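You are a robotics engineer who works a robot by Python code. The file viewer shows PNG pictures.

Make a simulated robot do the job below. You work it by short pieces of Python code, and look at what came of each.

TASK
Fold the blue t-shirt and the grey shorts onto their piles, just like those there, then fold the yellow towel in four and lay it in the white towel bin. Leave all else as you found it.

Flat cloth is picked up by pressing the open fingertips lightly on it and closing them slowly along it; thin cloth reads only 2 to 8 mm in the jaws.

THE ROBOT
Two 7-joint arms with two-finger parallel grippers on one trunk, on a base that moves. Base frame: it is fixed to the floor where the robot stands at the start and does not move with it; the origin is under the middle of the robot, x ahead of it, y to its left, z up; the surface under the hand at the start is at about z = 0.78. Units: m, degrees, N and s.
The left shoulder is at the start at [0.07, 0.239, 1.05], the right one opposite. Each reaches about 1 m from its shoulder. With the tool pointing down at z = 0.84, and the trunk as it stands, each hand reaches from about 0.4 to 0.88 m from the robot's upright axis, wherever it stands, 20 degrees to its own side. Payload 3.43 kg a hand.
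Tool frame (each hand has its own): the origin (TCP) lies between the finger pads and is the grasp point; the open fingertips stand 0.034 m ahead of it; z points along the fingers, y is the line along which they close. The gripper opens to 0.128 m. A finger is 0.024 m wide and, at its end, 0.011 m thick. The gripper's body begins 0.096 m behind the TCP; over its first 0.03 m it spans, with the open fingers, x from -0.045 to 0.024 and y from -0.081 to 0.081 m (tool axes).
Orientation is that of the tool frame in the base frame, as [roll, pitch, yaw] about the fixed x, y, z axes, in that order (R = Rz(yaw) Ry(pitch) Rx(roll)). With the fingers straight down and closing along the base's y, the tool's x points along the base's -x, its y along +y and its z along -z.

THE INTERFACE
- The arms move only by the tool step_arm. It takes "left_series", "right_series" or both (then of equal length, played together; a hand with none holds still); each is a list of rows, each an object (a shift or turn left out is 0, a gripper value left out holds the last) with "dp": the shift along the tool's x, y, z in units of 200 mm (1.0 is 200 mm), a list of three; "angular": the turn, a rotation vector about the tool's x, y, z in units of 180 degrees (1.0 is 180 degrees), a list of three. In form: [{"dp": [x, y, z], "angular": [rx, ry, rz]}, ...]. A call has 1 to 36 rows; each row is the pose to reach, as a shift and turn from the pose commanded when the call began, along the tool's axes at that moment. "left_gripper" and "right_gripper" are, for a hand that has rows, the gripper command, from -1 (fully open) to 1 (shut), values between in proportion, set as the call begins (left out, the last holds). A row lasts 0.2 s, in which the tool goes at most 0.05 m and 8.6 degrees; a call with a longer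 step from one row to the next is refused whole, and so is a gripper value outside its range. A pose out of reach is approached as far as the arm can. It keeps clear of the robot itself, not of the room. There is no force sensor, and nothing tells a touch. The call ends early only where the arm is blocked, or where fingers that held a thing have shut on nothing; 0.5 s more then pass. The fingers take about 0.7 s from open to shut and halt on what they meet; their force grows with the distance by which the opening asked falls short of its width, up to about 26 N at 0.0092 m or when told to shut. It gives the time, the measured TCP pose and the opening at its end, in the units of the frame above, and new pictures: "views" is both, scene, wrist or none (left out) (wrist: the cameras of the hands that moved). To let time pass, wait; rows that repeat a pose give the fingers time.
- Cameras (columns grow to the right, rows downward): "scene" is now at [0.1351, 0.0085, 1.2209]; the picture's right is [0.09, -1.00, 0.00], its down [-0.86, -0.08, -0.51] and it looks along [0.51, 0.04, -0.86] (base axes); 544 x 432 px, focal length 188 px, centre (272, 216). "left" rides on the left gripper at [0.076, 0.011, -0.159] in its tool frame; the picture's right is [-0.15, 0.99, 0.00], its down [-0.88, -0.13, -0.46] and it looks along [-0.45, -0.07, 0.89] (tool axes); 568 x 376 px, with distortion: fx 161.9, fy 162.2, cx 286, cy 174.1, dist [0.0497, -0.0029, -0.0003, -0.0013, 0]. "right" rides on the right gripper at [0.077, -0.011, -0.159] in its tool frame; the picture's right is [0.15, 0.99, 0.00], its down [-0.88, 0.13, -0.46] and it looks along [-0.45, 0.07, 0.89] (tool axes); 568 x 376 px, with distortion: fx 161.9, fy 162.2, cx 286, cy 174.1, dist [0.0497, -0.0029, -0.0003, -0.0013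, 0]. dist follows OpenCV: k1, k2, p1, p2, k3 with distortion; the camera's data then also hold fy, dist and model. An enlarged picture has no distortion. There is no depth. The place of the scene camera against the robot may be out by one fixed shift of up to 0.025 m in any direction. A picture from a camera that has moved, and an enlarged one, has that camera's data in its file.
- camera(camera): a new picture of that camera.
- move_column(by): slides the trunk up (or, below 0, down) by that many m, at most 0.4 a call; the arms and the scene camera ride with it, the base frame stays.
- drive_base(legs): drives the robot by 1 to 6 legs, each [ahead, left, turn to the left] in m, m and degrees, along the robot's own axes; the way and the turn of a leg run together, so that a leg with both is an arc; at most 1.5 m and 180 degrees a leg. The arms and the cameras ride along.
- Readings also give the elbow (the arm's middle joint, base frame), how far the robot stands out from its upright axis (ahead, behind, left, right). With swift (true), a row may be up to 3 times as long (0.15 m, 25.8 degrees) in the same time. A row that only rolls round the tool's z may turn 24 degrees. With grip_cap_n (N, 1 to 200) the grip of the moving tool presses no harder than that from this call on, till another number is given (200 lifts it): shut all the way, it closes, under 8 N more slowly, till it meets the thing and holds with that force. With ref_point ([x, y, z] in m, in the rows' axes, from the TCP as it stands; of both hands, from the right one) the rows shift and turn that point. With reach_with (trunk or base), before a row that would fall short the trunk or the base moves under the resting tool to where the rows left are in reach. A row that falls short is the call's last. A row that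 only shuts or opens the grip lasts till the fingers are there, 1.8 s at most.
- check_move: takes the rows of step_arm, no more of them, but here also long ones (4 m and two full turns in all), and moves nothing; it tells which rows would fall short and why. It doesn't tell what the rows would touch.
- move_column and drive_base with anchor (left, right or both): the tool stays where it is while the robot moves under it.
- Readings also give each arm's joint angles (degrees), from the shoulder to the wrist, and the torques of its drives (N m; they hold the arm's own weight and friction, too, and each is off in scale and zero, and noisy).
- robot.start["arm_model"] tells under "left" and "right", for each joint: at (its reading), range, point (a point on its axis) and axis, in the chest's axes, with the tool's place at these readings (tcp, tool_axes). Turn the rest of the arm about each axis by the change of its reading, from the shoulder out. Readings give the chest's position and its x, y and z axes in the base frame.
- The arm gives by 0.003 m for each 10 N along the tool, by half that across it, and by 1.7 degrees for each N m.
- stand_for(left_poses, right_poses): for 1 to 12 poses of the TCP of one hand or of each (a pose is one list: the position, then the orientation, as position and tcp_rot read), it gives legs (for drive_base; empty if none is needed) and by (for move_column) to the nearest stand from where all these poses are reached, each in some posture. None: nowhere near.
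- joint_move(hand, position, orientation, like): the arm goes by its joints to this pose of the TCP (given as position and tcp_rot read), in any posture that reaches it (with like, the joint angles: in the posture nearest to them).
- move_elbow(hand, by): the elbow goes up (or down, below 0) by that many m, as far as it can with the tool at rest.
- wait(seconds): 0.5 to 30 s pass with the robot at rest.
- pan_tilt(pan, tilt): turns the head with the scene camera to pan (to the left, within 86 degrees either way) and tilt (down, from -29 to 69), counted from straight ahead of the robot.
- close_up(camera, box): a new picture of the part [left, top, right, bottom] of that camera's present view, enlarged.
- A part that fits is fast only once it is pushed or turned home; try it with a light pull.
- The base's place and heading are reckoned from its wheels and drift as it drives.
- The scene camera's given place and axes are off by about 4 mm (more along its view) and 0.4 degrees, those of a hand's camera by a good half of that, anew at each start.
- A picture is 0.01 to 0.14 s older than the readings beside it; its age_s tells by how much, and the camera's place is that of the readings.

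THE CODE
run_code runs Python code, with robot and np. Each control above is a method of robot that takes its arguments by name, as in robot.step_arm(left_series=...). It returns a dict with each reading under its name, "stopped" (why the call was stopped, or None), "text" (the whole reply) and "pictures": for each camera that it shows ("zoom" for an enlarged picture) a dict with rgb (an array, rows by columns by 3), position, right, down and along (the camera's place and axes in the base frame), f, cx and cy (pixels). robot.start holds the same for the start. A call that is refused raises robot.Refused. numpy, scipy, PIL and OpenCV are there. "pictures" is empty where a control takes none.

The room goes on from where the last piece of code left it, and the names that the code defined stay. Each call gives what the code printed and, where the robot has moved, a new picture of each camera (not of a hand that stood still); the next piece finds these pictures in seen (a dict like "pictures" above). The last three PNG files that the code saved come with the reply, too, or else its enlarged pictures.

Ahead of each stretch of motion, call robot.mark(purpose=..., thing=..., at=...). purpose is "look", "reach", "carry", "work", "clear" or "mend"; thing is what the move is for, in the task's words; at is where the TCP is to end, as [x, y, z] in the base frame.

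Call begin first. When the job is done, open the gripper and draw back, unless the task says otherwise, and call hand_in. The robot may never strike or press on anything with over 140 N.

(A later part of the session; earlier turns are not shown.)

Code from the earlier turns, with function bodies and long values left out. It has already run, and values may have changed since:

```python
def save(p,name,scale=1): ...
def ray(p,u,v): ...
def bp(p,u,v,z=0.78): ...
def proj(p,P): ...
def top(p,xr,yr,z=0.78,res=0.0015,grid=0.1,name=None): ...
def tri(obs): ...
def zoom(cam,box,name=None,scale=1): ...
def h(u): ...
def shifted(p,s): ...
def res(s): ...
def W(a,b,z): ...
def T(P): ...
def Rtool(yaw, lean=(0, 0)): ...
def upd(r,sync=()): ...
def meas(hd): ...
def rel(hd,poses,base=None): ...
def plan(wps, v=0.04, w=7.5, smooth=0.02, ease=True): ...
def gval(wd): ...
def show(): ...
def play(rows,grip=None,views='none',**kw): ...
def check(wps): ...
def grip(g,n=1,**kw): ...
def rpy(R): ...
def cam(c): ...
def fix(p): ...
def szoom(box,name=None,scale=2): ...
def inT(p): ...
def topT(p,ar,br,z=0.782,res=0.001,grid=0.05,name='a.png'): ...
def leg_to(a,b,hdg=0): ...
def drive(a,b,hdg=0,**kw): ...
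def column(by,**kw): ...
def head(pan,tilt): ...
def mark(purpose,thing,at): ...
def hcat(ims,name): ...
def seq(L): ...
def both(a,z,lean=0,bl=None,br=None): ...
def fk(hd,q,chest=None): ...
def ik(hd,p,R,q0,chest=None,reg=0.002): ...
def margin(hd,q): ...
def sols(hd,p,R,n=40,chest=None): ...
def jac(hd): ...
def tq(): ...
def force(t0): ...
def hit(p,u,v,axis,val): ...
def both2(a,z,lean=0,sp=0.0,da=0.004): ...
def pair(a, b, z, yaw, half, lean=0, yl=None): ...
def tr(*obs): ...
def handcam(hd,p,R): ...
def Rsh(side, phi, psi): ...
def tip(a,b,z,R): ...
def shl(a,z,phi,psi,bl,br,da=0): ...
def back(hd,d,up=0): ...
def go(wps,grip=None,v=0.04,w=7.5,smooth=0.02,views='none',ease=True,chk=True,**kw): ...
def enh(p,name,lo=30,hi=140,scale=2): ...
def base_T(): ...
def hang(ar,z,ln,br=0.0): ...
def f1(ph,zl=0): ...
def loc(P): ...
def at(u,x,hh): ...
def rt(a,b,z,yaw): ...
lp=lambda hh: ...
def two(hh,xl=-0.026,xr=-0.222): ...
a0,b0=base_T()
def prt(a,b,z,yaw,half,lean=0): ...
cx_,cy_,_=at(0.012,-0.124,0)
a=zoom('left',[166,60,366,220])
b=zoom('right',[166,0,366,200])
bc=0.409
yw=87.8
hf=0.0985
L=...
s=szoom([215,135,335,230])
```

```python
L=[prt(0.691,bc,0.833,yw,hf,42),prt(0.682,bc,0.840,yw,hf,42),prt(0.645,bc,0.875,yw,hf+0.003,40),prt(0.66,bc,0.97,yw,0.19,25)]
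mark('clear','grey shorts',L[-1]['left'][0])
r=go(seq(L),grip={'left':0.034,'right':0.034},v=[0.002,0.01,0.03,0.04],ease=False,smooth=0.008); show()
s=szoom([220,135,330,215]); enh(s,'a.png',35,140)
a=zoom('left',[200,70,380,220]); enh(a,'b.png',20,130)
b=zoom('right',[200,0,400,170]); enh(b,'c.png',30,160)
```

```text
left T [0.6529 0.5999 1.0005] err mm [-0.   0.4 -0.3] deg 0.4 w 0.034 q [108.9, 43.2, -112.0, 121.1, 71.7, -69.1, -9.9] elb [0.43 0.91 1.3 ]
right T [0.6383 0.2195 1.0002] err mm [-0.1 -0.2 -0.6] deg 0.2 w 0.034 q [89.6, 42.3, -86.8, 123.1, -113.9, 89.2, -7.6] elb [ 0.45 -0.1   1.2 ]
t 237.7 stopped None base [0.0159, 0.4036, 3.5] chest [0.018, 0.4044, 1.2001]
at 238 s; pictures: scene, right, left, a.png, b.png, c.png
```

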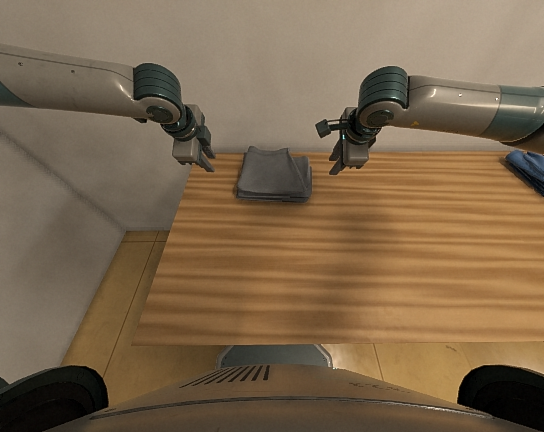

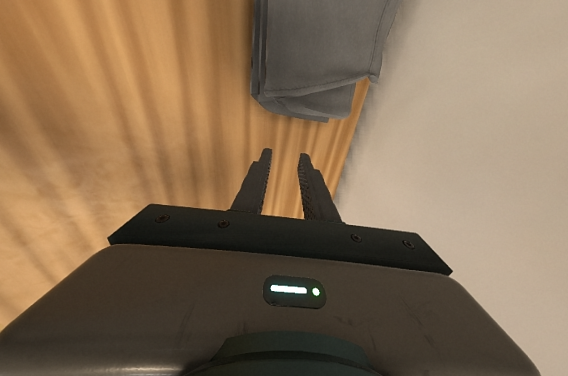

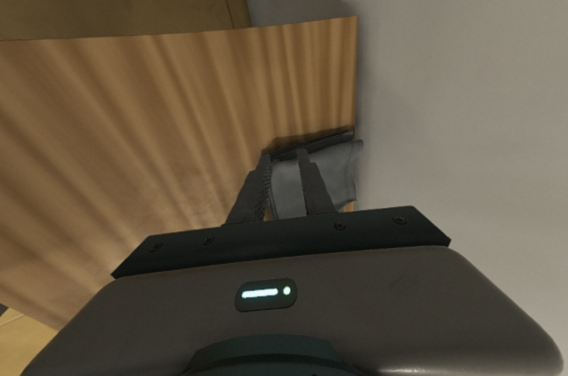

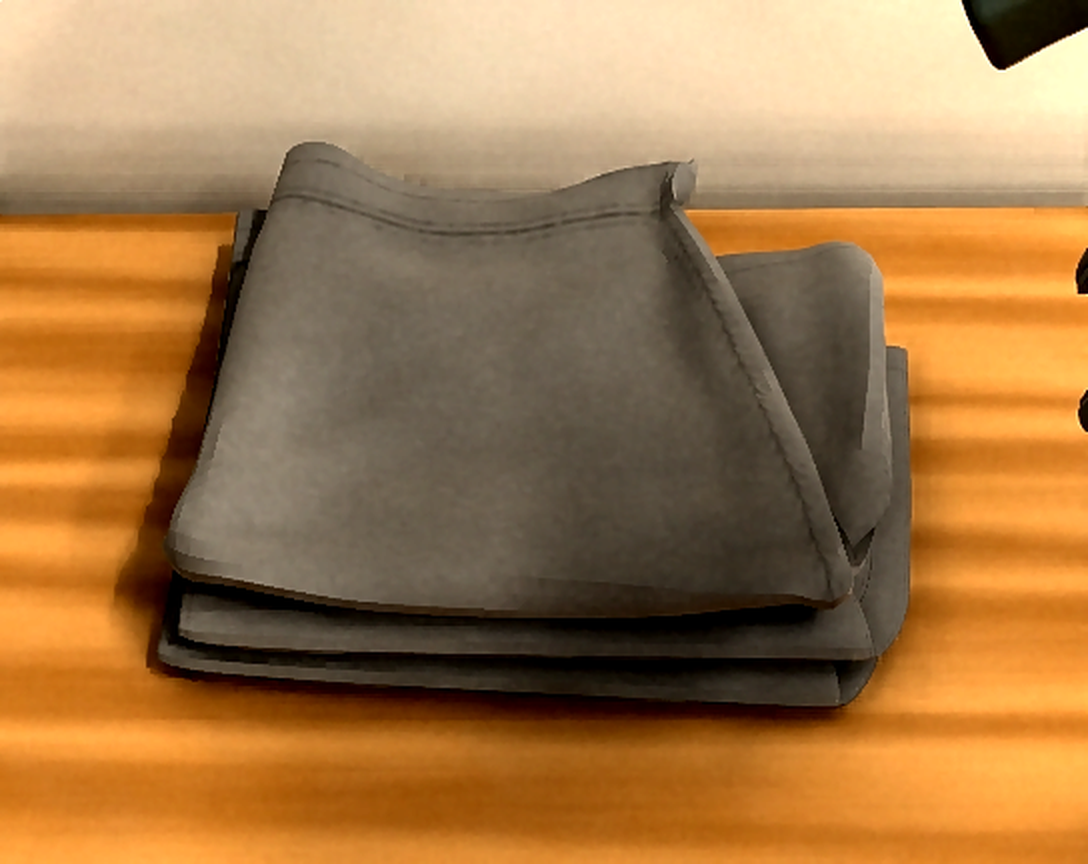

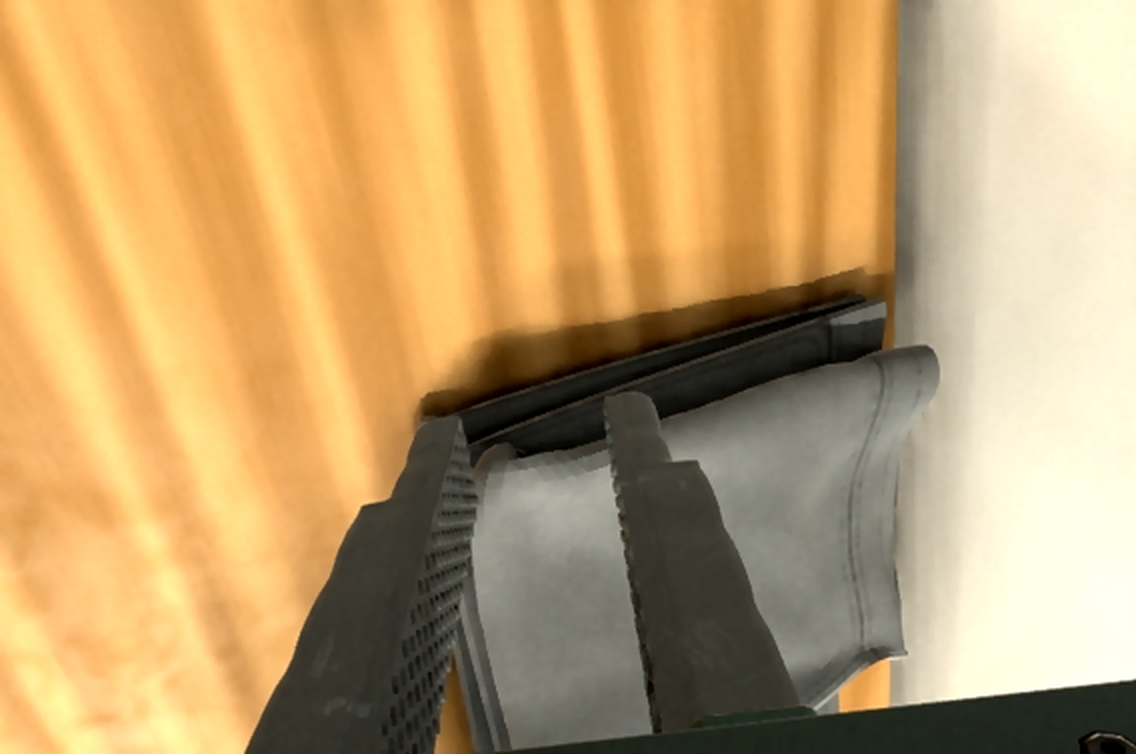

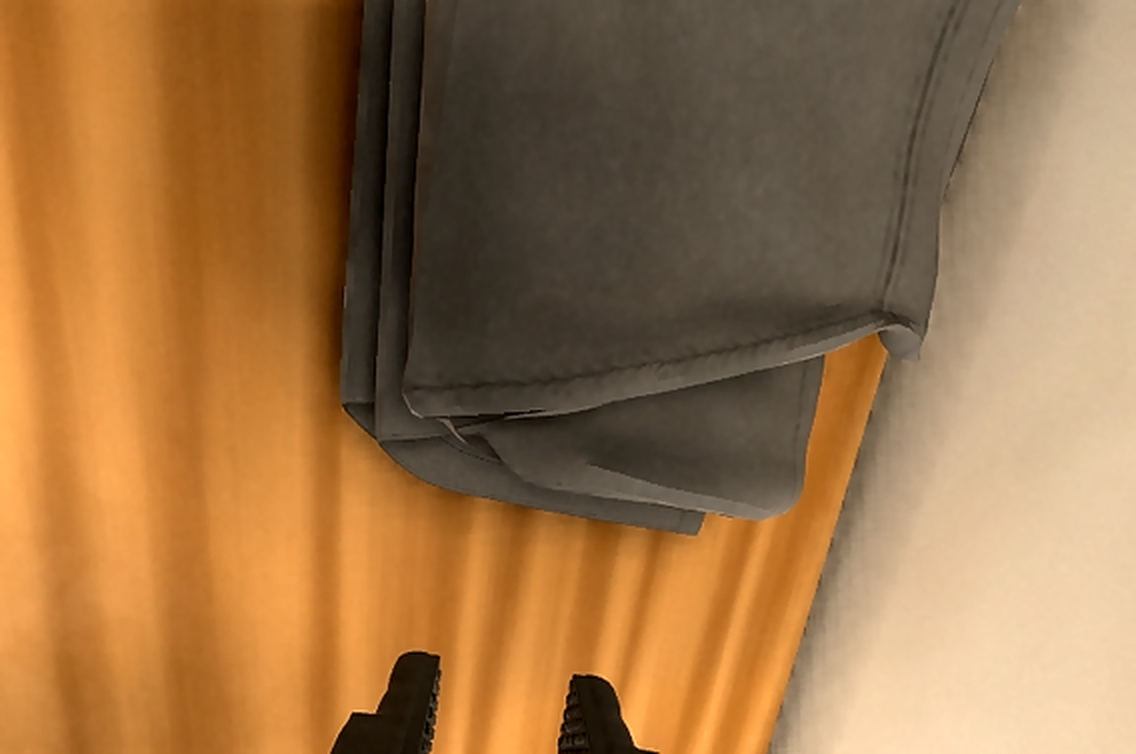

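```python
print('waist R',tr((s,694,160),(a,905,655),(b,920,359)))
print('band R',tr((s,662,209),(a,866,648),(b,884,312)))
print('band L',tr((s,274,198),(a,881,356)))
print('waist L top',tr((s,315,142),(a,939,375)))
print('near R',tr((s,845,598),(b,412,412)))
print('near L',tr((s,168,545),(a,497,445)))
print('hem R',tr((s,860,250),(b,790,508)))
topT(s,(0.6,1.0),(0.18,0.62),z=0.825,res=0.0006,name='b.png')
```

```text
waist R (array([0.921, 0.327, 0.848]), 4.1)
band R (array([0.894, 0.343, 0.843]), 3.4)
band L (array([0.913, 0.52 , 0.835]), 3.3)
waist L top (array([0.944, 0.502, 0.843]), 2.5)
near R (array([0.667, 0.282, 0.84 ]), 2.1)
near L (array([0.696, 0.546, 0.837]), 2.0)
hem R (array([0.873, 0.254, 0.84 ]), 1.6)
at 238 s; pictures: b.png
```

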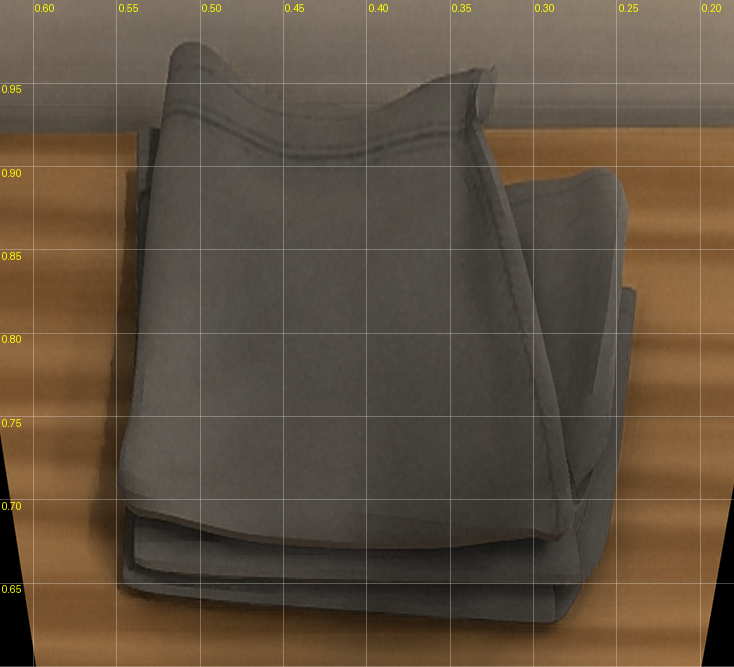

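```python
mark('reach','yellow towel',W(0.61,-0.80,1.0))
r=drive(0.0,-0.62); show()
ts=szoom([245,205,375,305]); save(ts,'a.png',2)
ss=szoom([270,130,380,220]); enh(ss,'b.png',20,170)
```

```text
left T [ 0.6119 -0.4251  1.0003] err mm [0. 0. 0.] deg 0.0 w 0.034 q [108.9, 43.2, -112.0, 121.1, 71.7, -69.1, -9.9] elb [ 0.39 -0.11  1.3 ]
right T [ 0.5962 -0.8052  1.0003] err mm [0. 0. 0.] deg 0.0 w 0.034 q [89.6, 42.3, -86.8, 123.1, -113.9, 89.2, -7.7] elb [ 0.4  -1.13  1.2 ]
t 243.2 stopped None base [0.0385, -0.6199, 3.3] chest [0.0415, -0.6192, 1.2001]
at 243 s; pictures: scene, right, left, a.png, b.png
```

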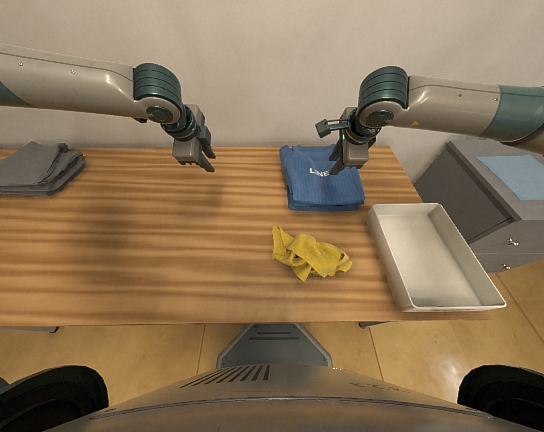

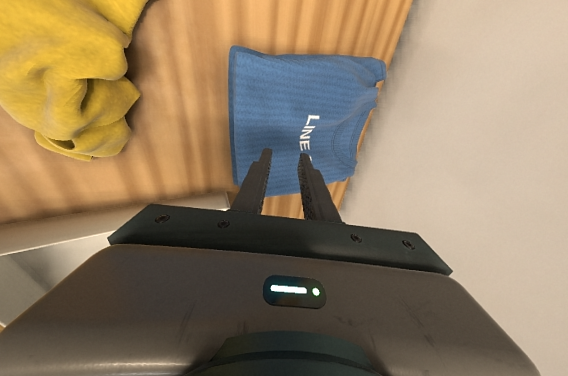

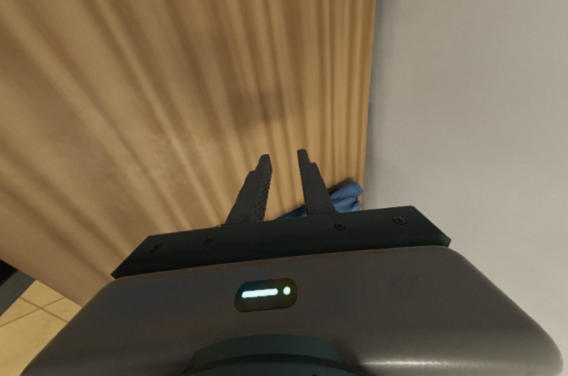

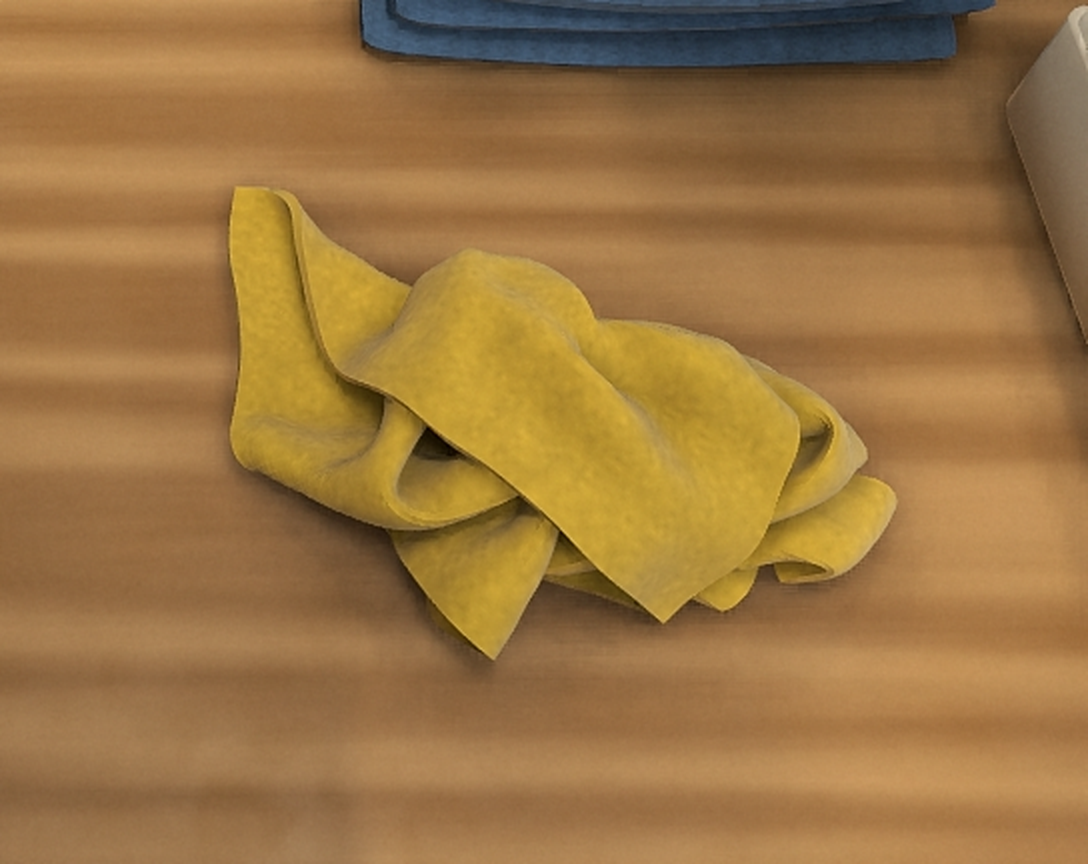

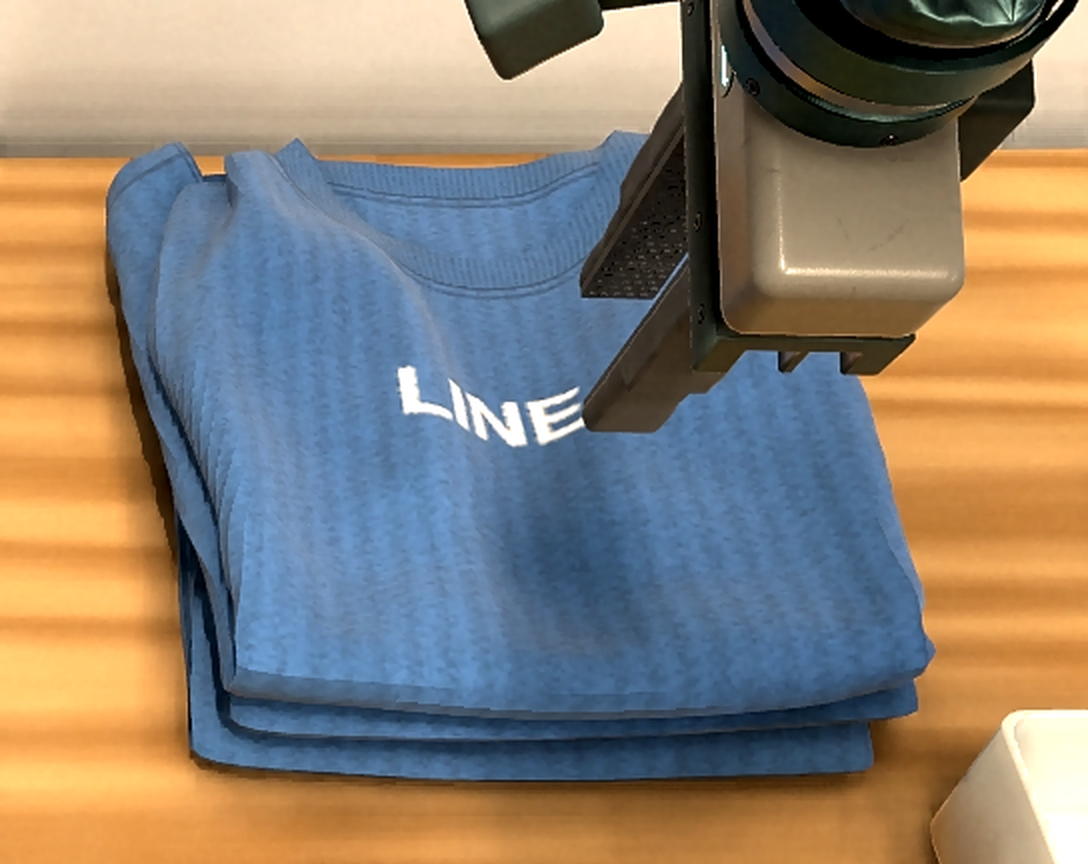

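```python
mark('mend','blue t-shirt',W(0.775,-0.725,0.87))
Rv=Rtool(90)
wp={'right':[tip(0.765,-0.915,0.895,Rv),tip(0.77,-0.918,0.832,Rv),tip(0.77,-0.918,0.89,Rv),tip(0.77,-0.735,0.895,Rv),tip(0.77,-0.728,0.832,Rv),tip(0.77,-0.728,0.89,Rv),tip(0.62,-0.82,0.93,Rtool(100,(15,0)))]}
rows=plan(wp,v=[0.04,0.02,0.028,0.045,0.02,0.028,0.04],w=8,smooth=0)
# make sure the two lowest points are really reached
P=np.array([T(p+0.034*R[:,2]) for p,R in rows['right']])
for k in (1,4):
    i=np.argmin(np.linalg.norm(np.array([p for p,R in rows['right']])-wp['right'][k][0],axis=1)); rows['right'][i]=wp['right'][k]
c=check(rows); print(c,len(rows['right']))
if c.startswith('every'):
    r=play(rows,grip={'right':0.11}); show()
    ss=szoom([270,130,380,220]); enh(ss,'a.png',20,170)
    b=zoom('right',[200,20,400,220]); enh(b,'b.png',20,190)
    a=zoom('left',[270,160,380,230]); enh(a,'c.png',10,170)
```

```text
every row is in reach 26
left T [ 0.6123 -0.4256  0.9999] err mm [ 0.5 -0.5 -0.4] deg 0.1 w 0.034 q [108.5, 43.2, -112.1, 121.1, 71.3, -69.0, -9.7] elb [ 0.39 -0.11  1.3 ]
right T [ 0.6117 -0.8208  0.9625] err mm [ 0.5 -0.8 -0.3] deg 0.3 w 0.1102 q [87.9, 42.4, -88.9, 113.3, -105.9, 84.9, -29.0] elb [ 0.4  -1.13  1.19]
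t 249.0 stopped None base [0.0384, -0.62, 3.3] chest [0.042, -0.6198, 1.2033]
at 249 s; pictures: scene, right, a.png, b.png, c.png
```

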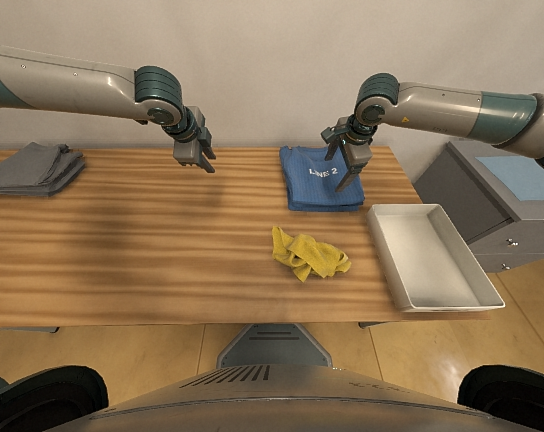

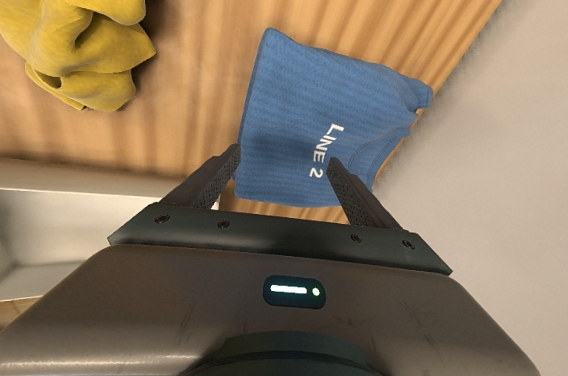

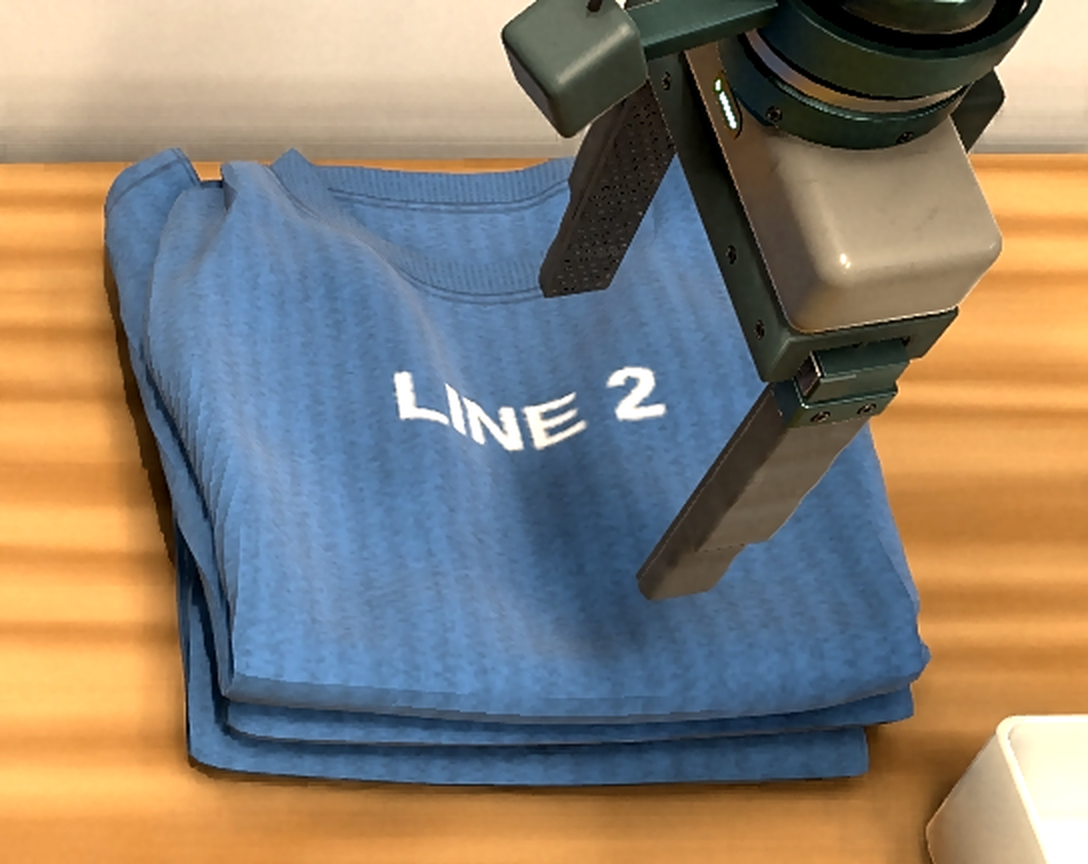

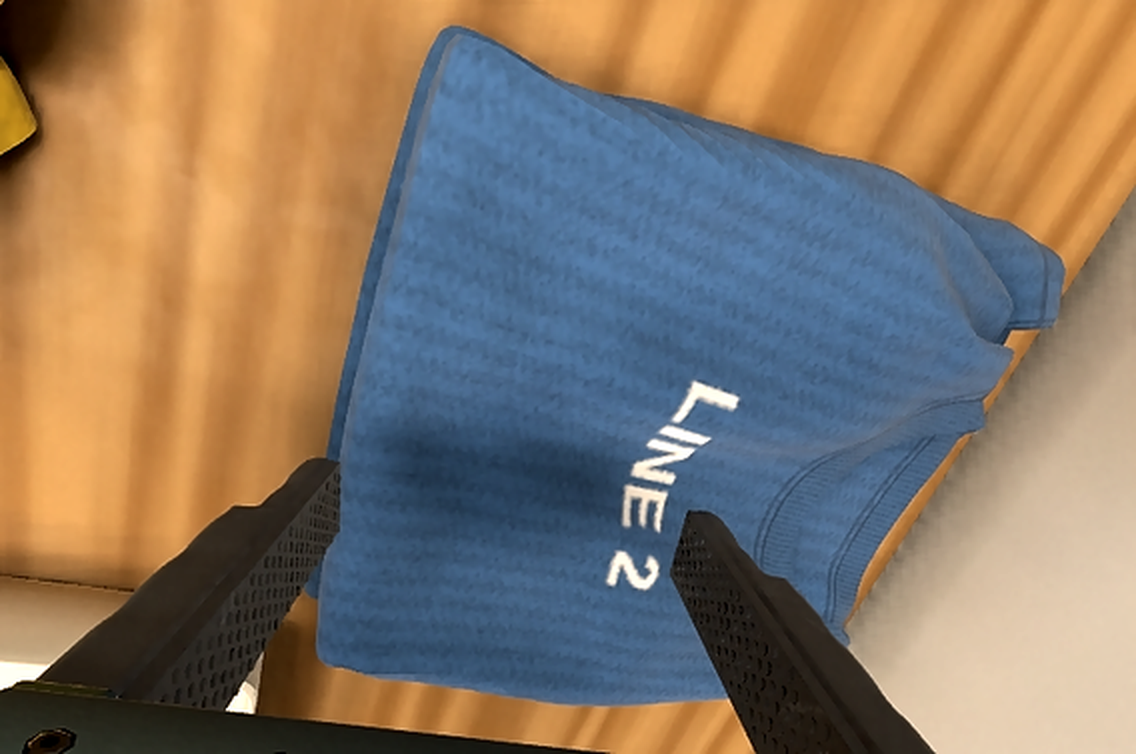

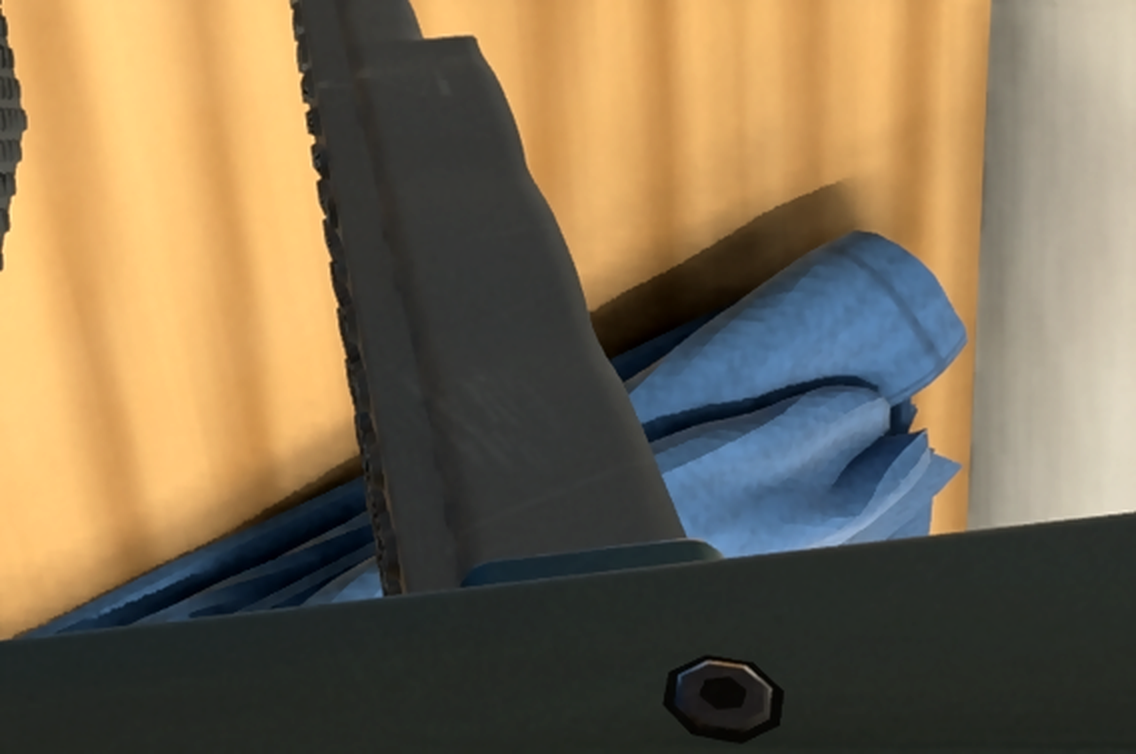

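```python
ts=szoom([260,210,365,295]); save(ts,'a.png',2)
tb=szoom([355,190,520,325]); save(tb,'b.png',2)
trr=zoom('right',[0,0,190,130]); save(trr,'c.png',2)
```

```text
at 249 s; pictures: a.png, b.png, c.png
```

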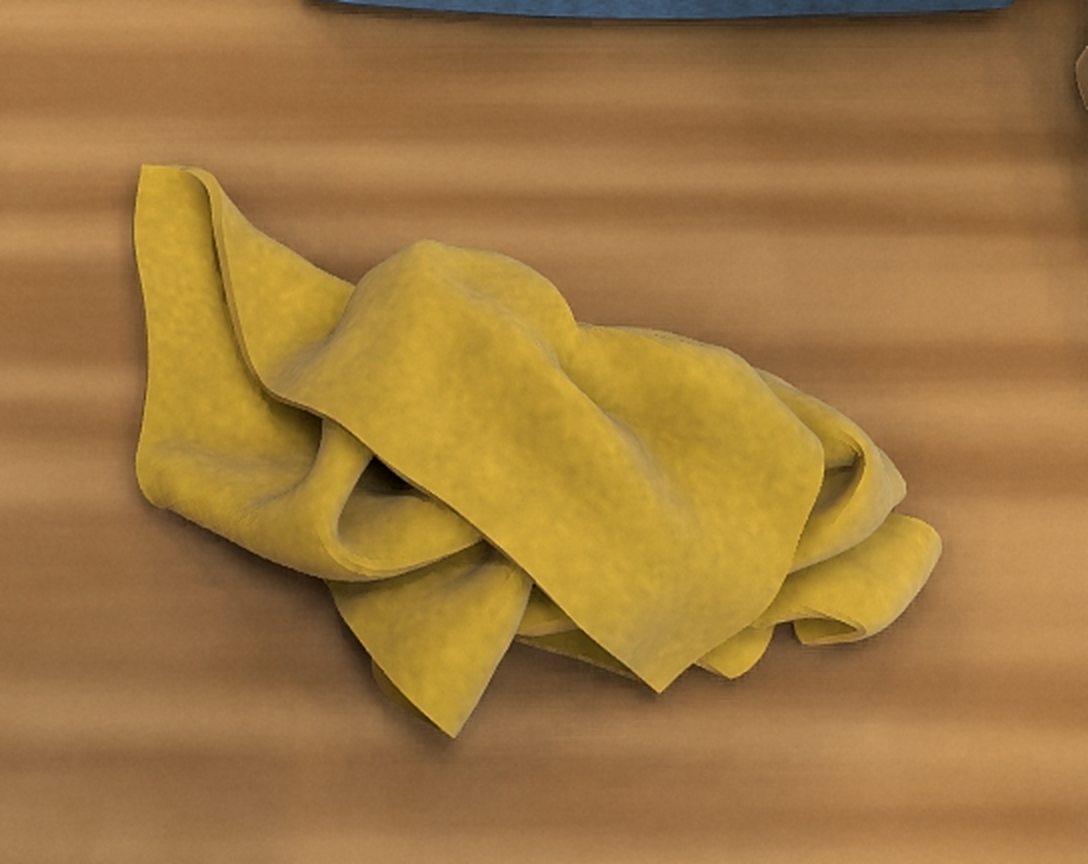

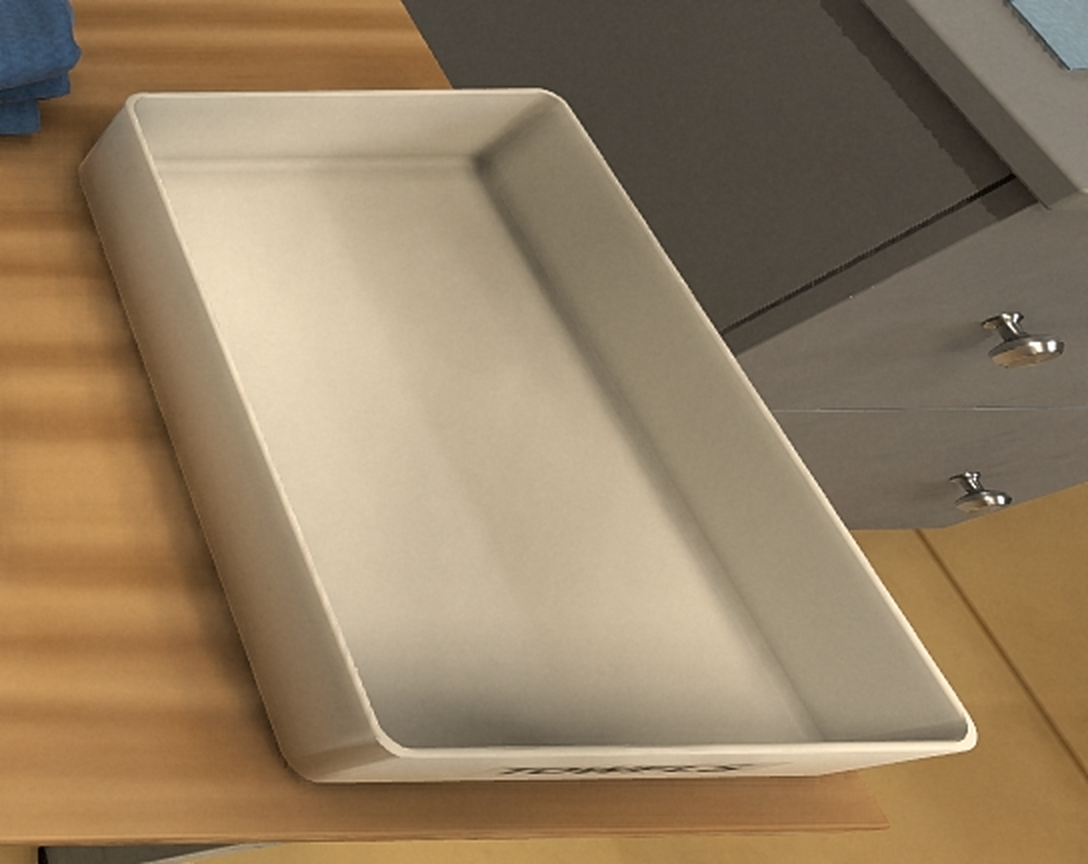

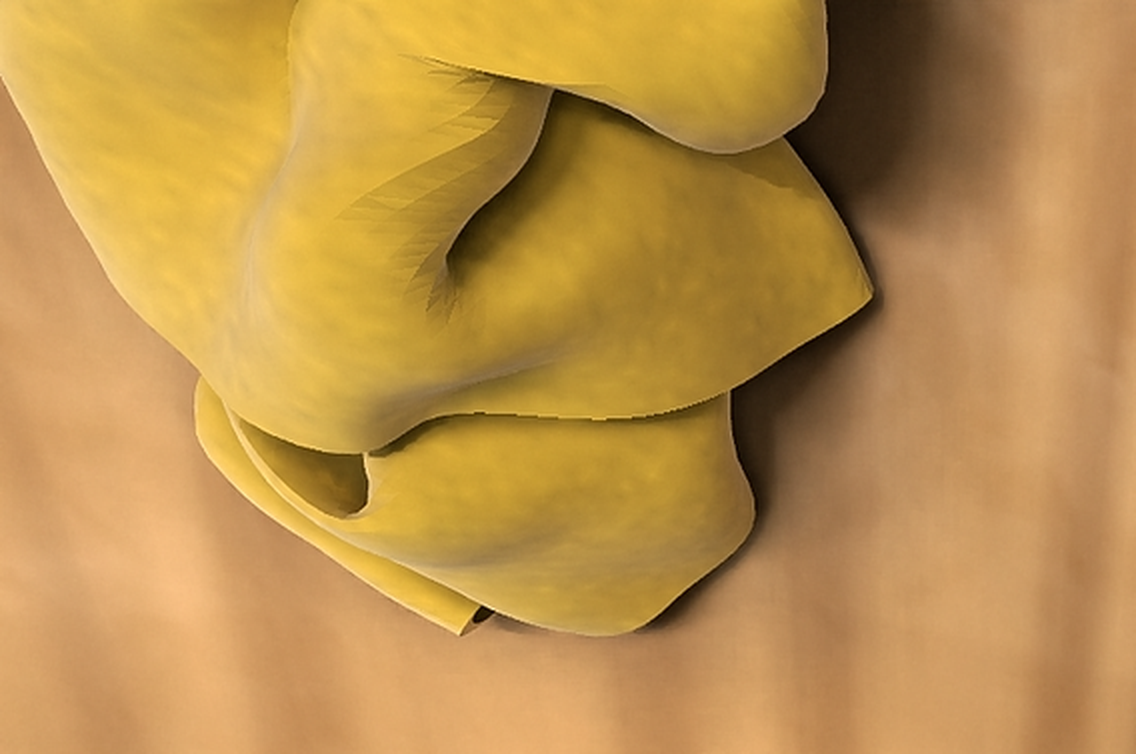

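```python
show()
s0=cam('scene'); save(s0,'s0.png',2)
r0=cam('right'); save(r0,'r0.png',2)
l0=cam('left'); save(l0,'l0.png',2)
```

```text
left T [ 0.6123 -0.4256  0.9999] err mm [ 0.5 -0.5 -0.4] deg 0.1 w 0.034 q [108.5, 43.2, -112.1, 121.1, 71.3, -69.0, -9.7] elb [ 0.39 -0.11  1.3 ]
right T [ 0.6117 -0.8208  0.9625] err mm [ 0.5 -0.8 -0.3] deg 0.3 w 0.1102 q [87.9, 42.4, -88.9, 113.3, -105.9, 84.9, -29.0] elb [ 0.4  -1.13  1.19]
t 249.0 stopped None base [0.0384, -0.62, 3.3] chest [0.042, -0.6198, 1.2033]
at 249 s; pictures: s0.png, r0.png, l0.png
```

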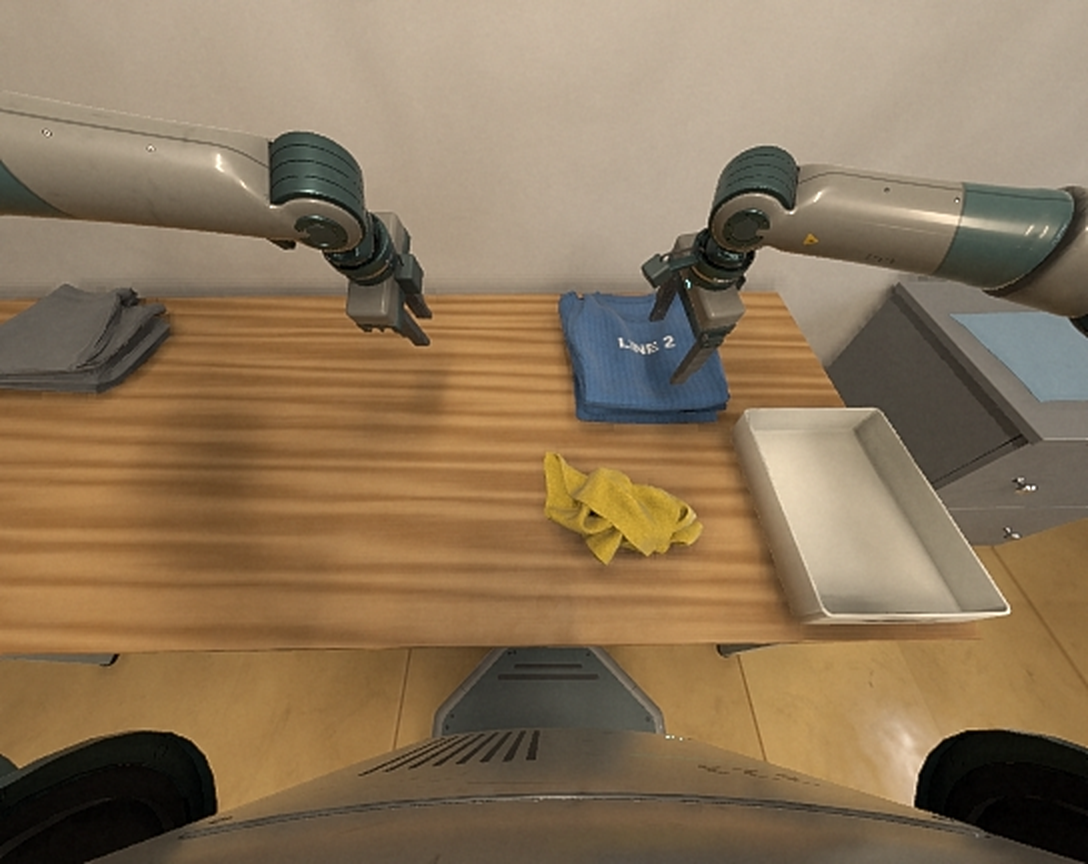

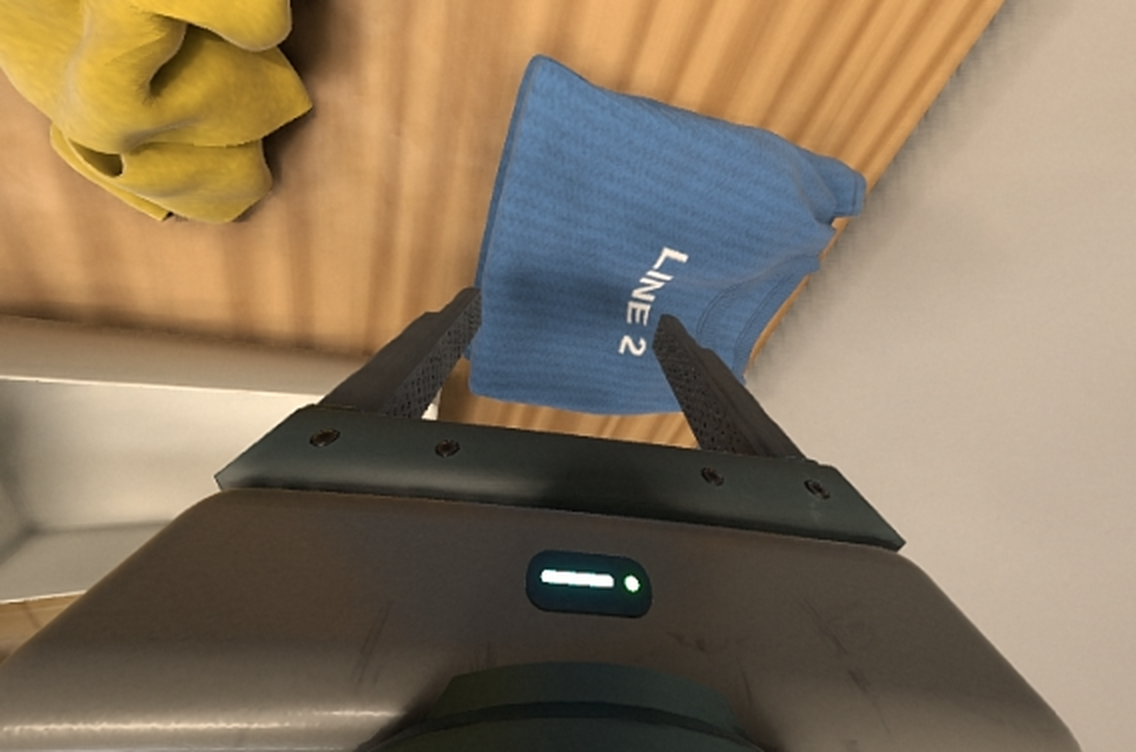

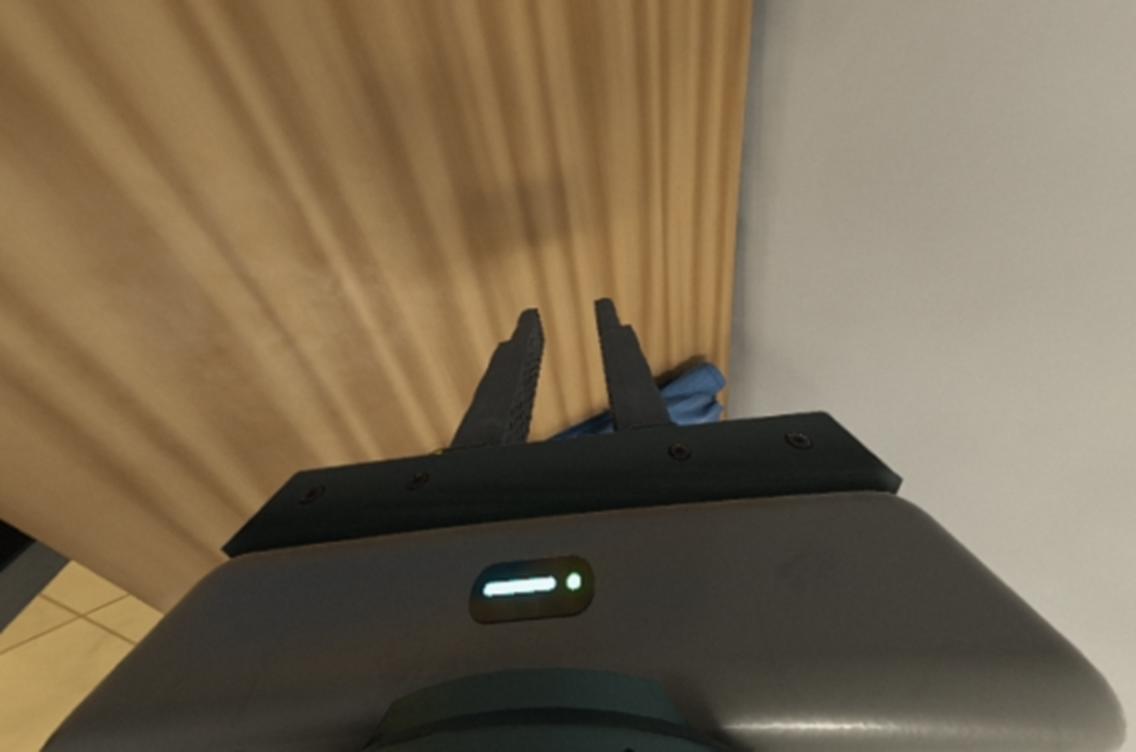

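```python
ts=szoom([262,205,362,295],'ts.png',2)
print(ts['rgb'].shape)
im=enh(ts,'ts_e.png',40,220,2)
rz=zoom('right',[0,0,190,126],'rz.png',2)
```

```text
(432, 544, 3)
at 249 s; pictures: ts.png, ts_e.png, rz.png
```

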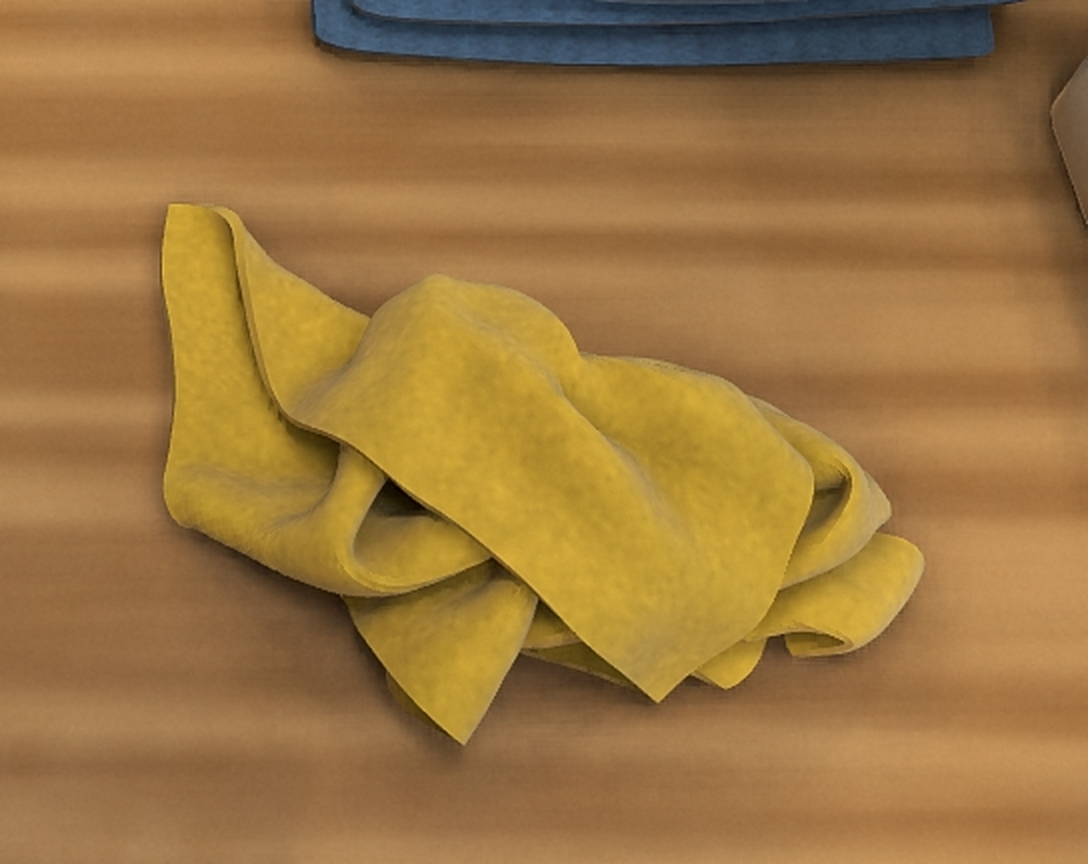

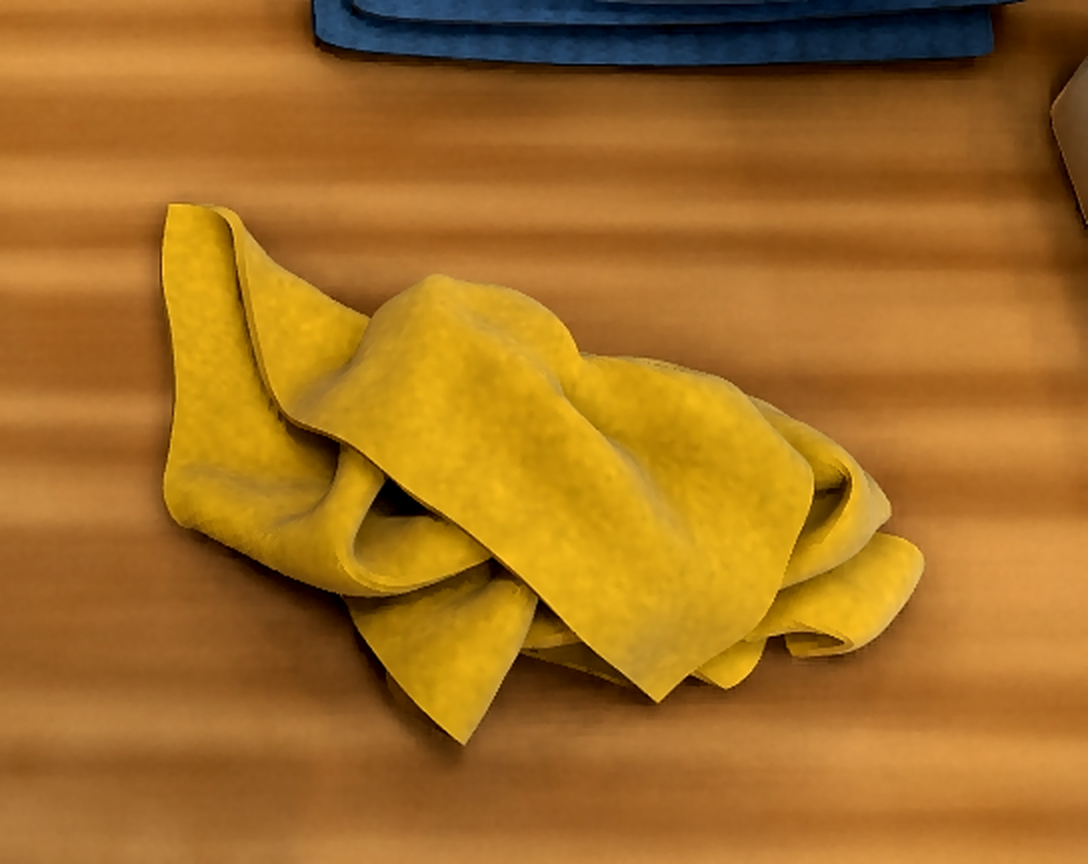

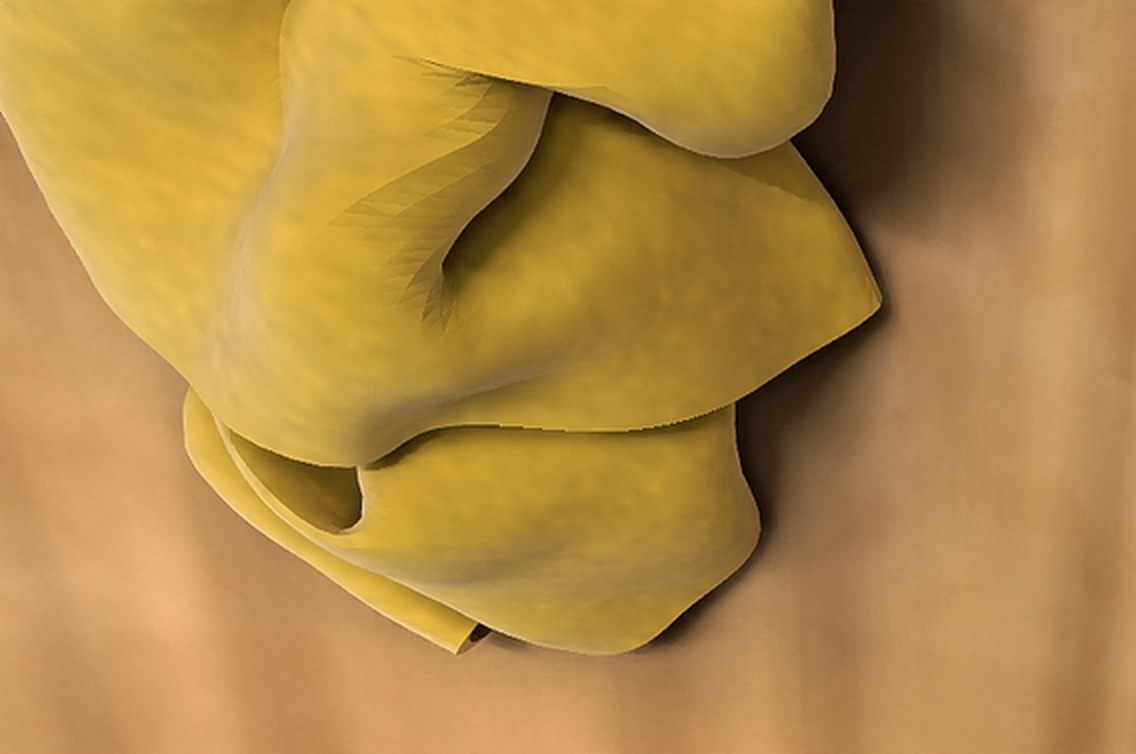

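```python
mark('reach','yellow towel',W(0.41,-0.82,0.96))
r=drive(-0.2,-0.62); show()
s1=cam('scene'); save(s1,'s1.png',2)
u,v=proj(s1,W(0.42,-0.76,0.81)); print(u,v)
ts1=szoom([u-45,v-36,u+45,v+36],'ts1.png',2)
r1=cam('right'); save(r1,'r1.png',2)
```

```text
left T [ 0.4143 -0.4213  0.9999] err mm [0. 0. 0.] deg 0.0 w 0.034 q [108.5, 43.2, -112.1, 121.1, 71.3, -69.0, -9.7] elb [ 0.19 -0.11  1.3 ]
right T [ 0.4153 -0.8163  0.9625] err mm [0. 0. 0.] deg 0.0 w 0.1102 q [87.9, 42.4, -88.9, 113.3, -105.8, 85.0, -28.9] elb [ 0.21 -1.13  1.19]
t 251.4 stopped None base [-0.1621, -0.6325, 3.4] chest [-0.1546, -0.6311, 1.2033]
310.1815398122377 199.22754305405016
at 251 s; pictures: scene, right, left, s1.png, ts1.png, r1.png
```

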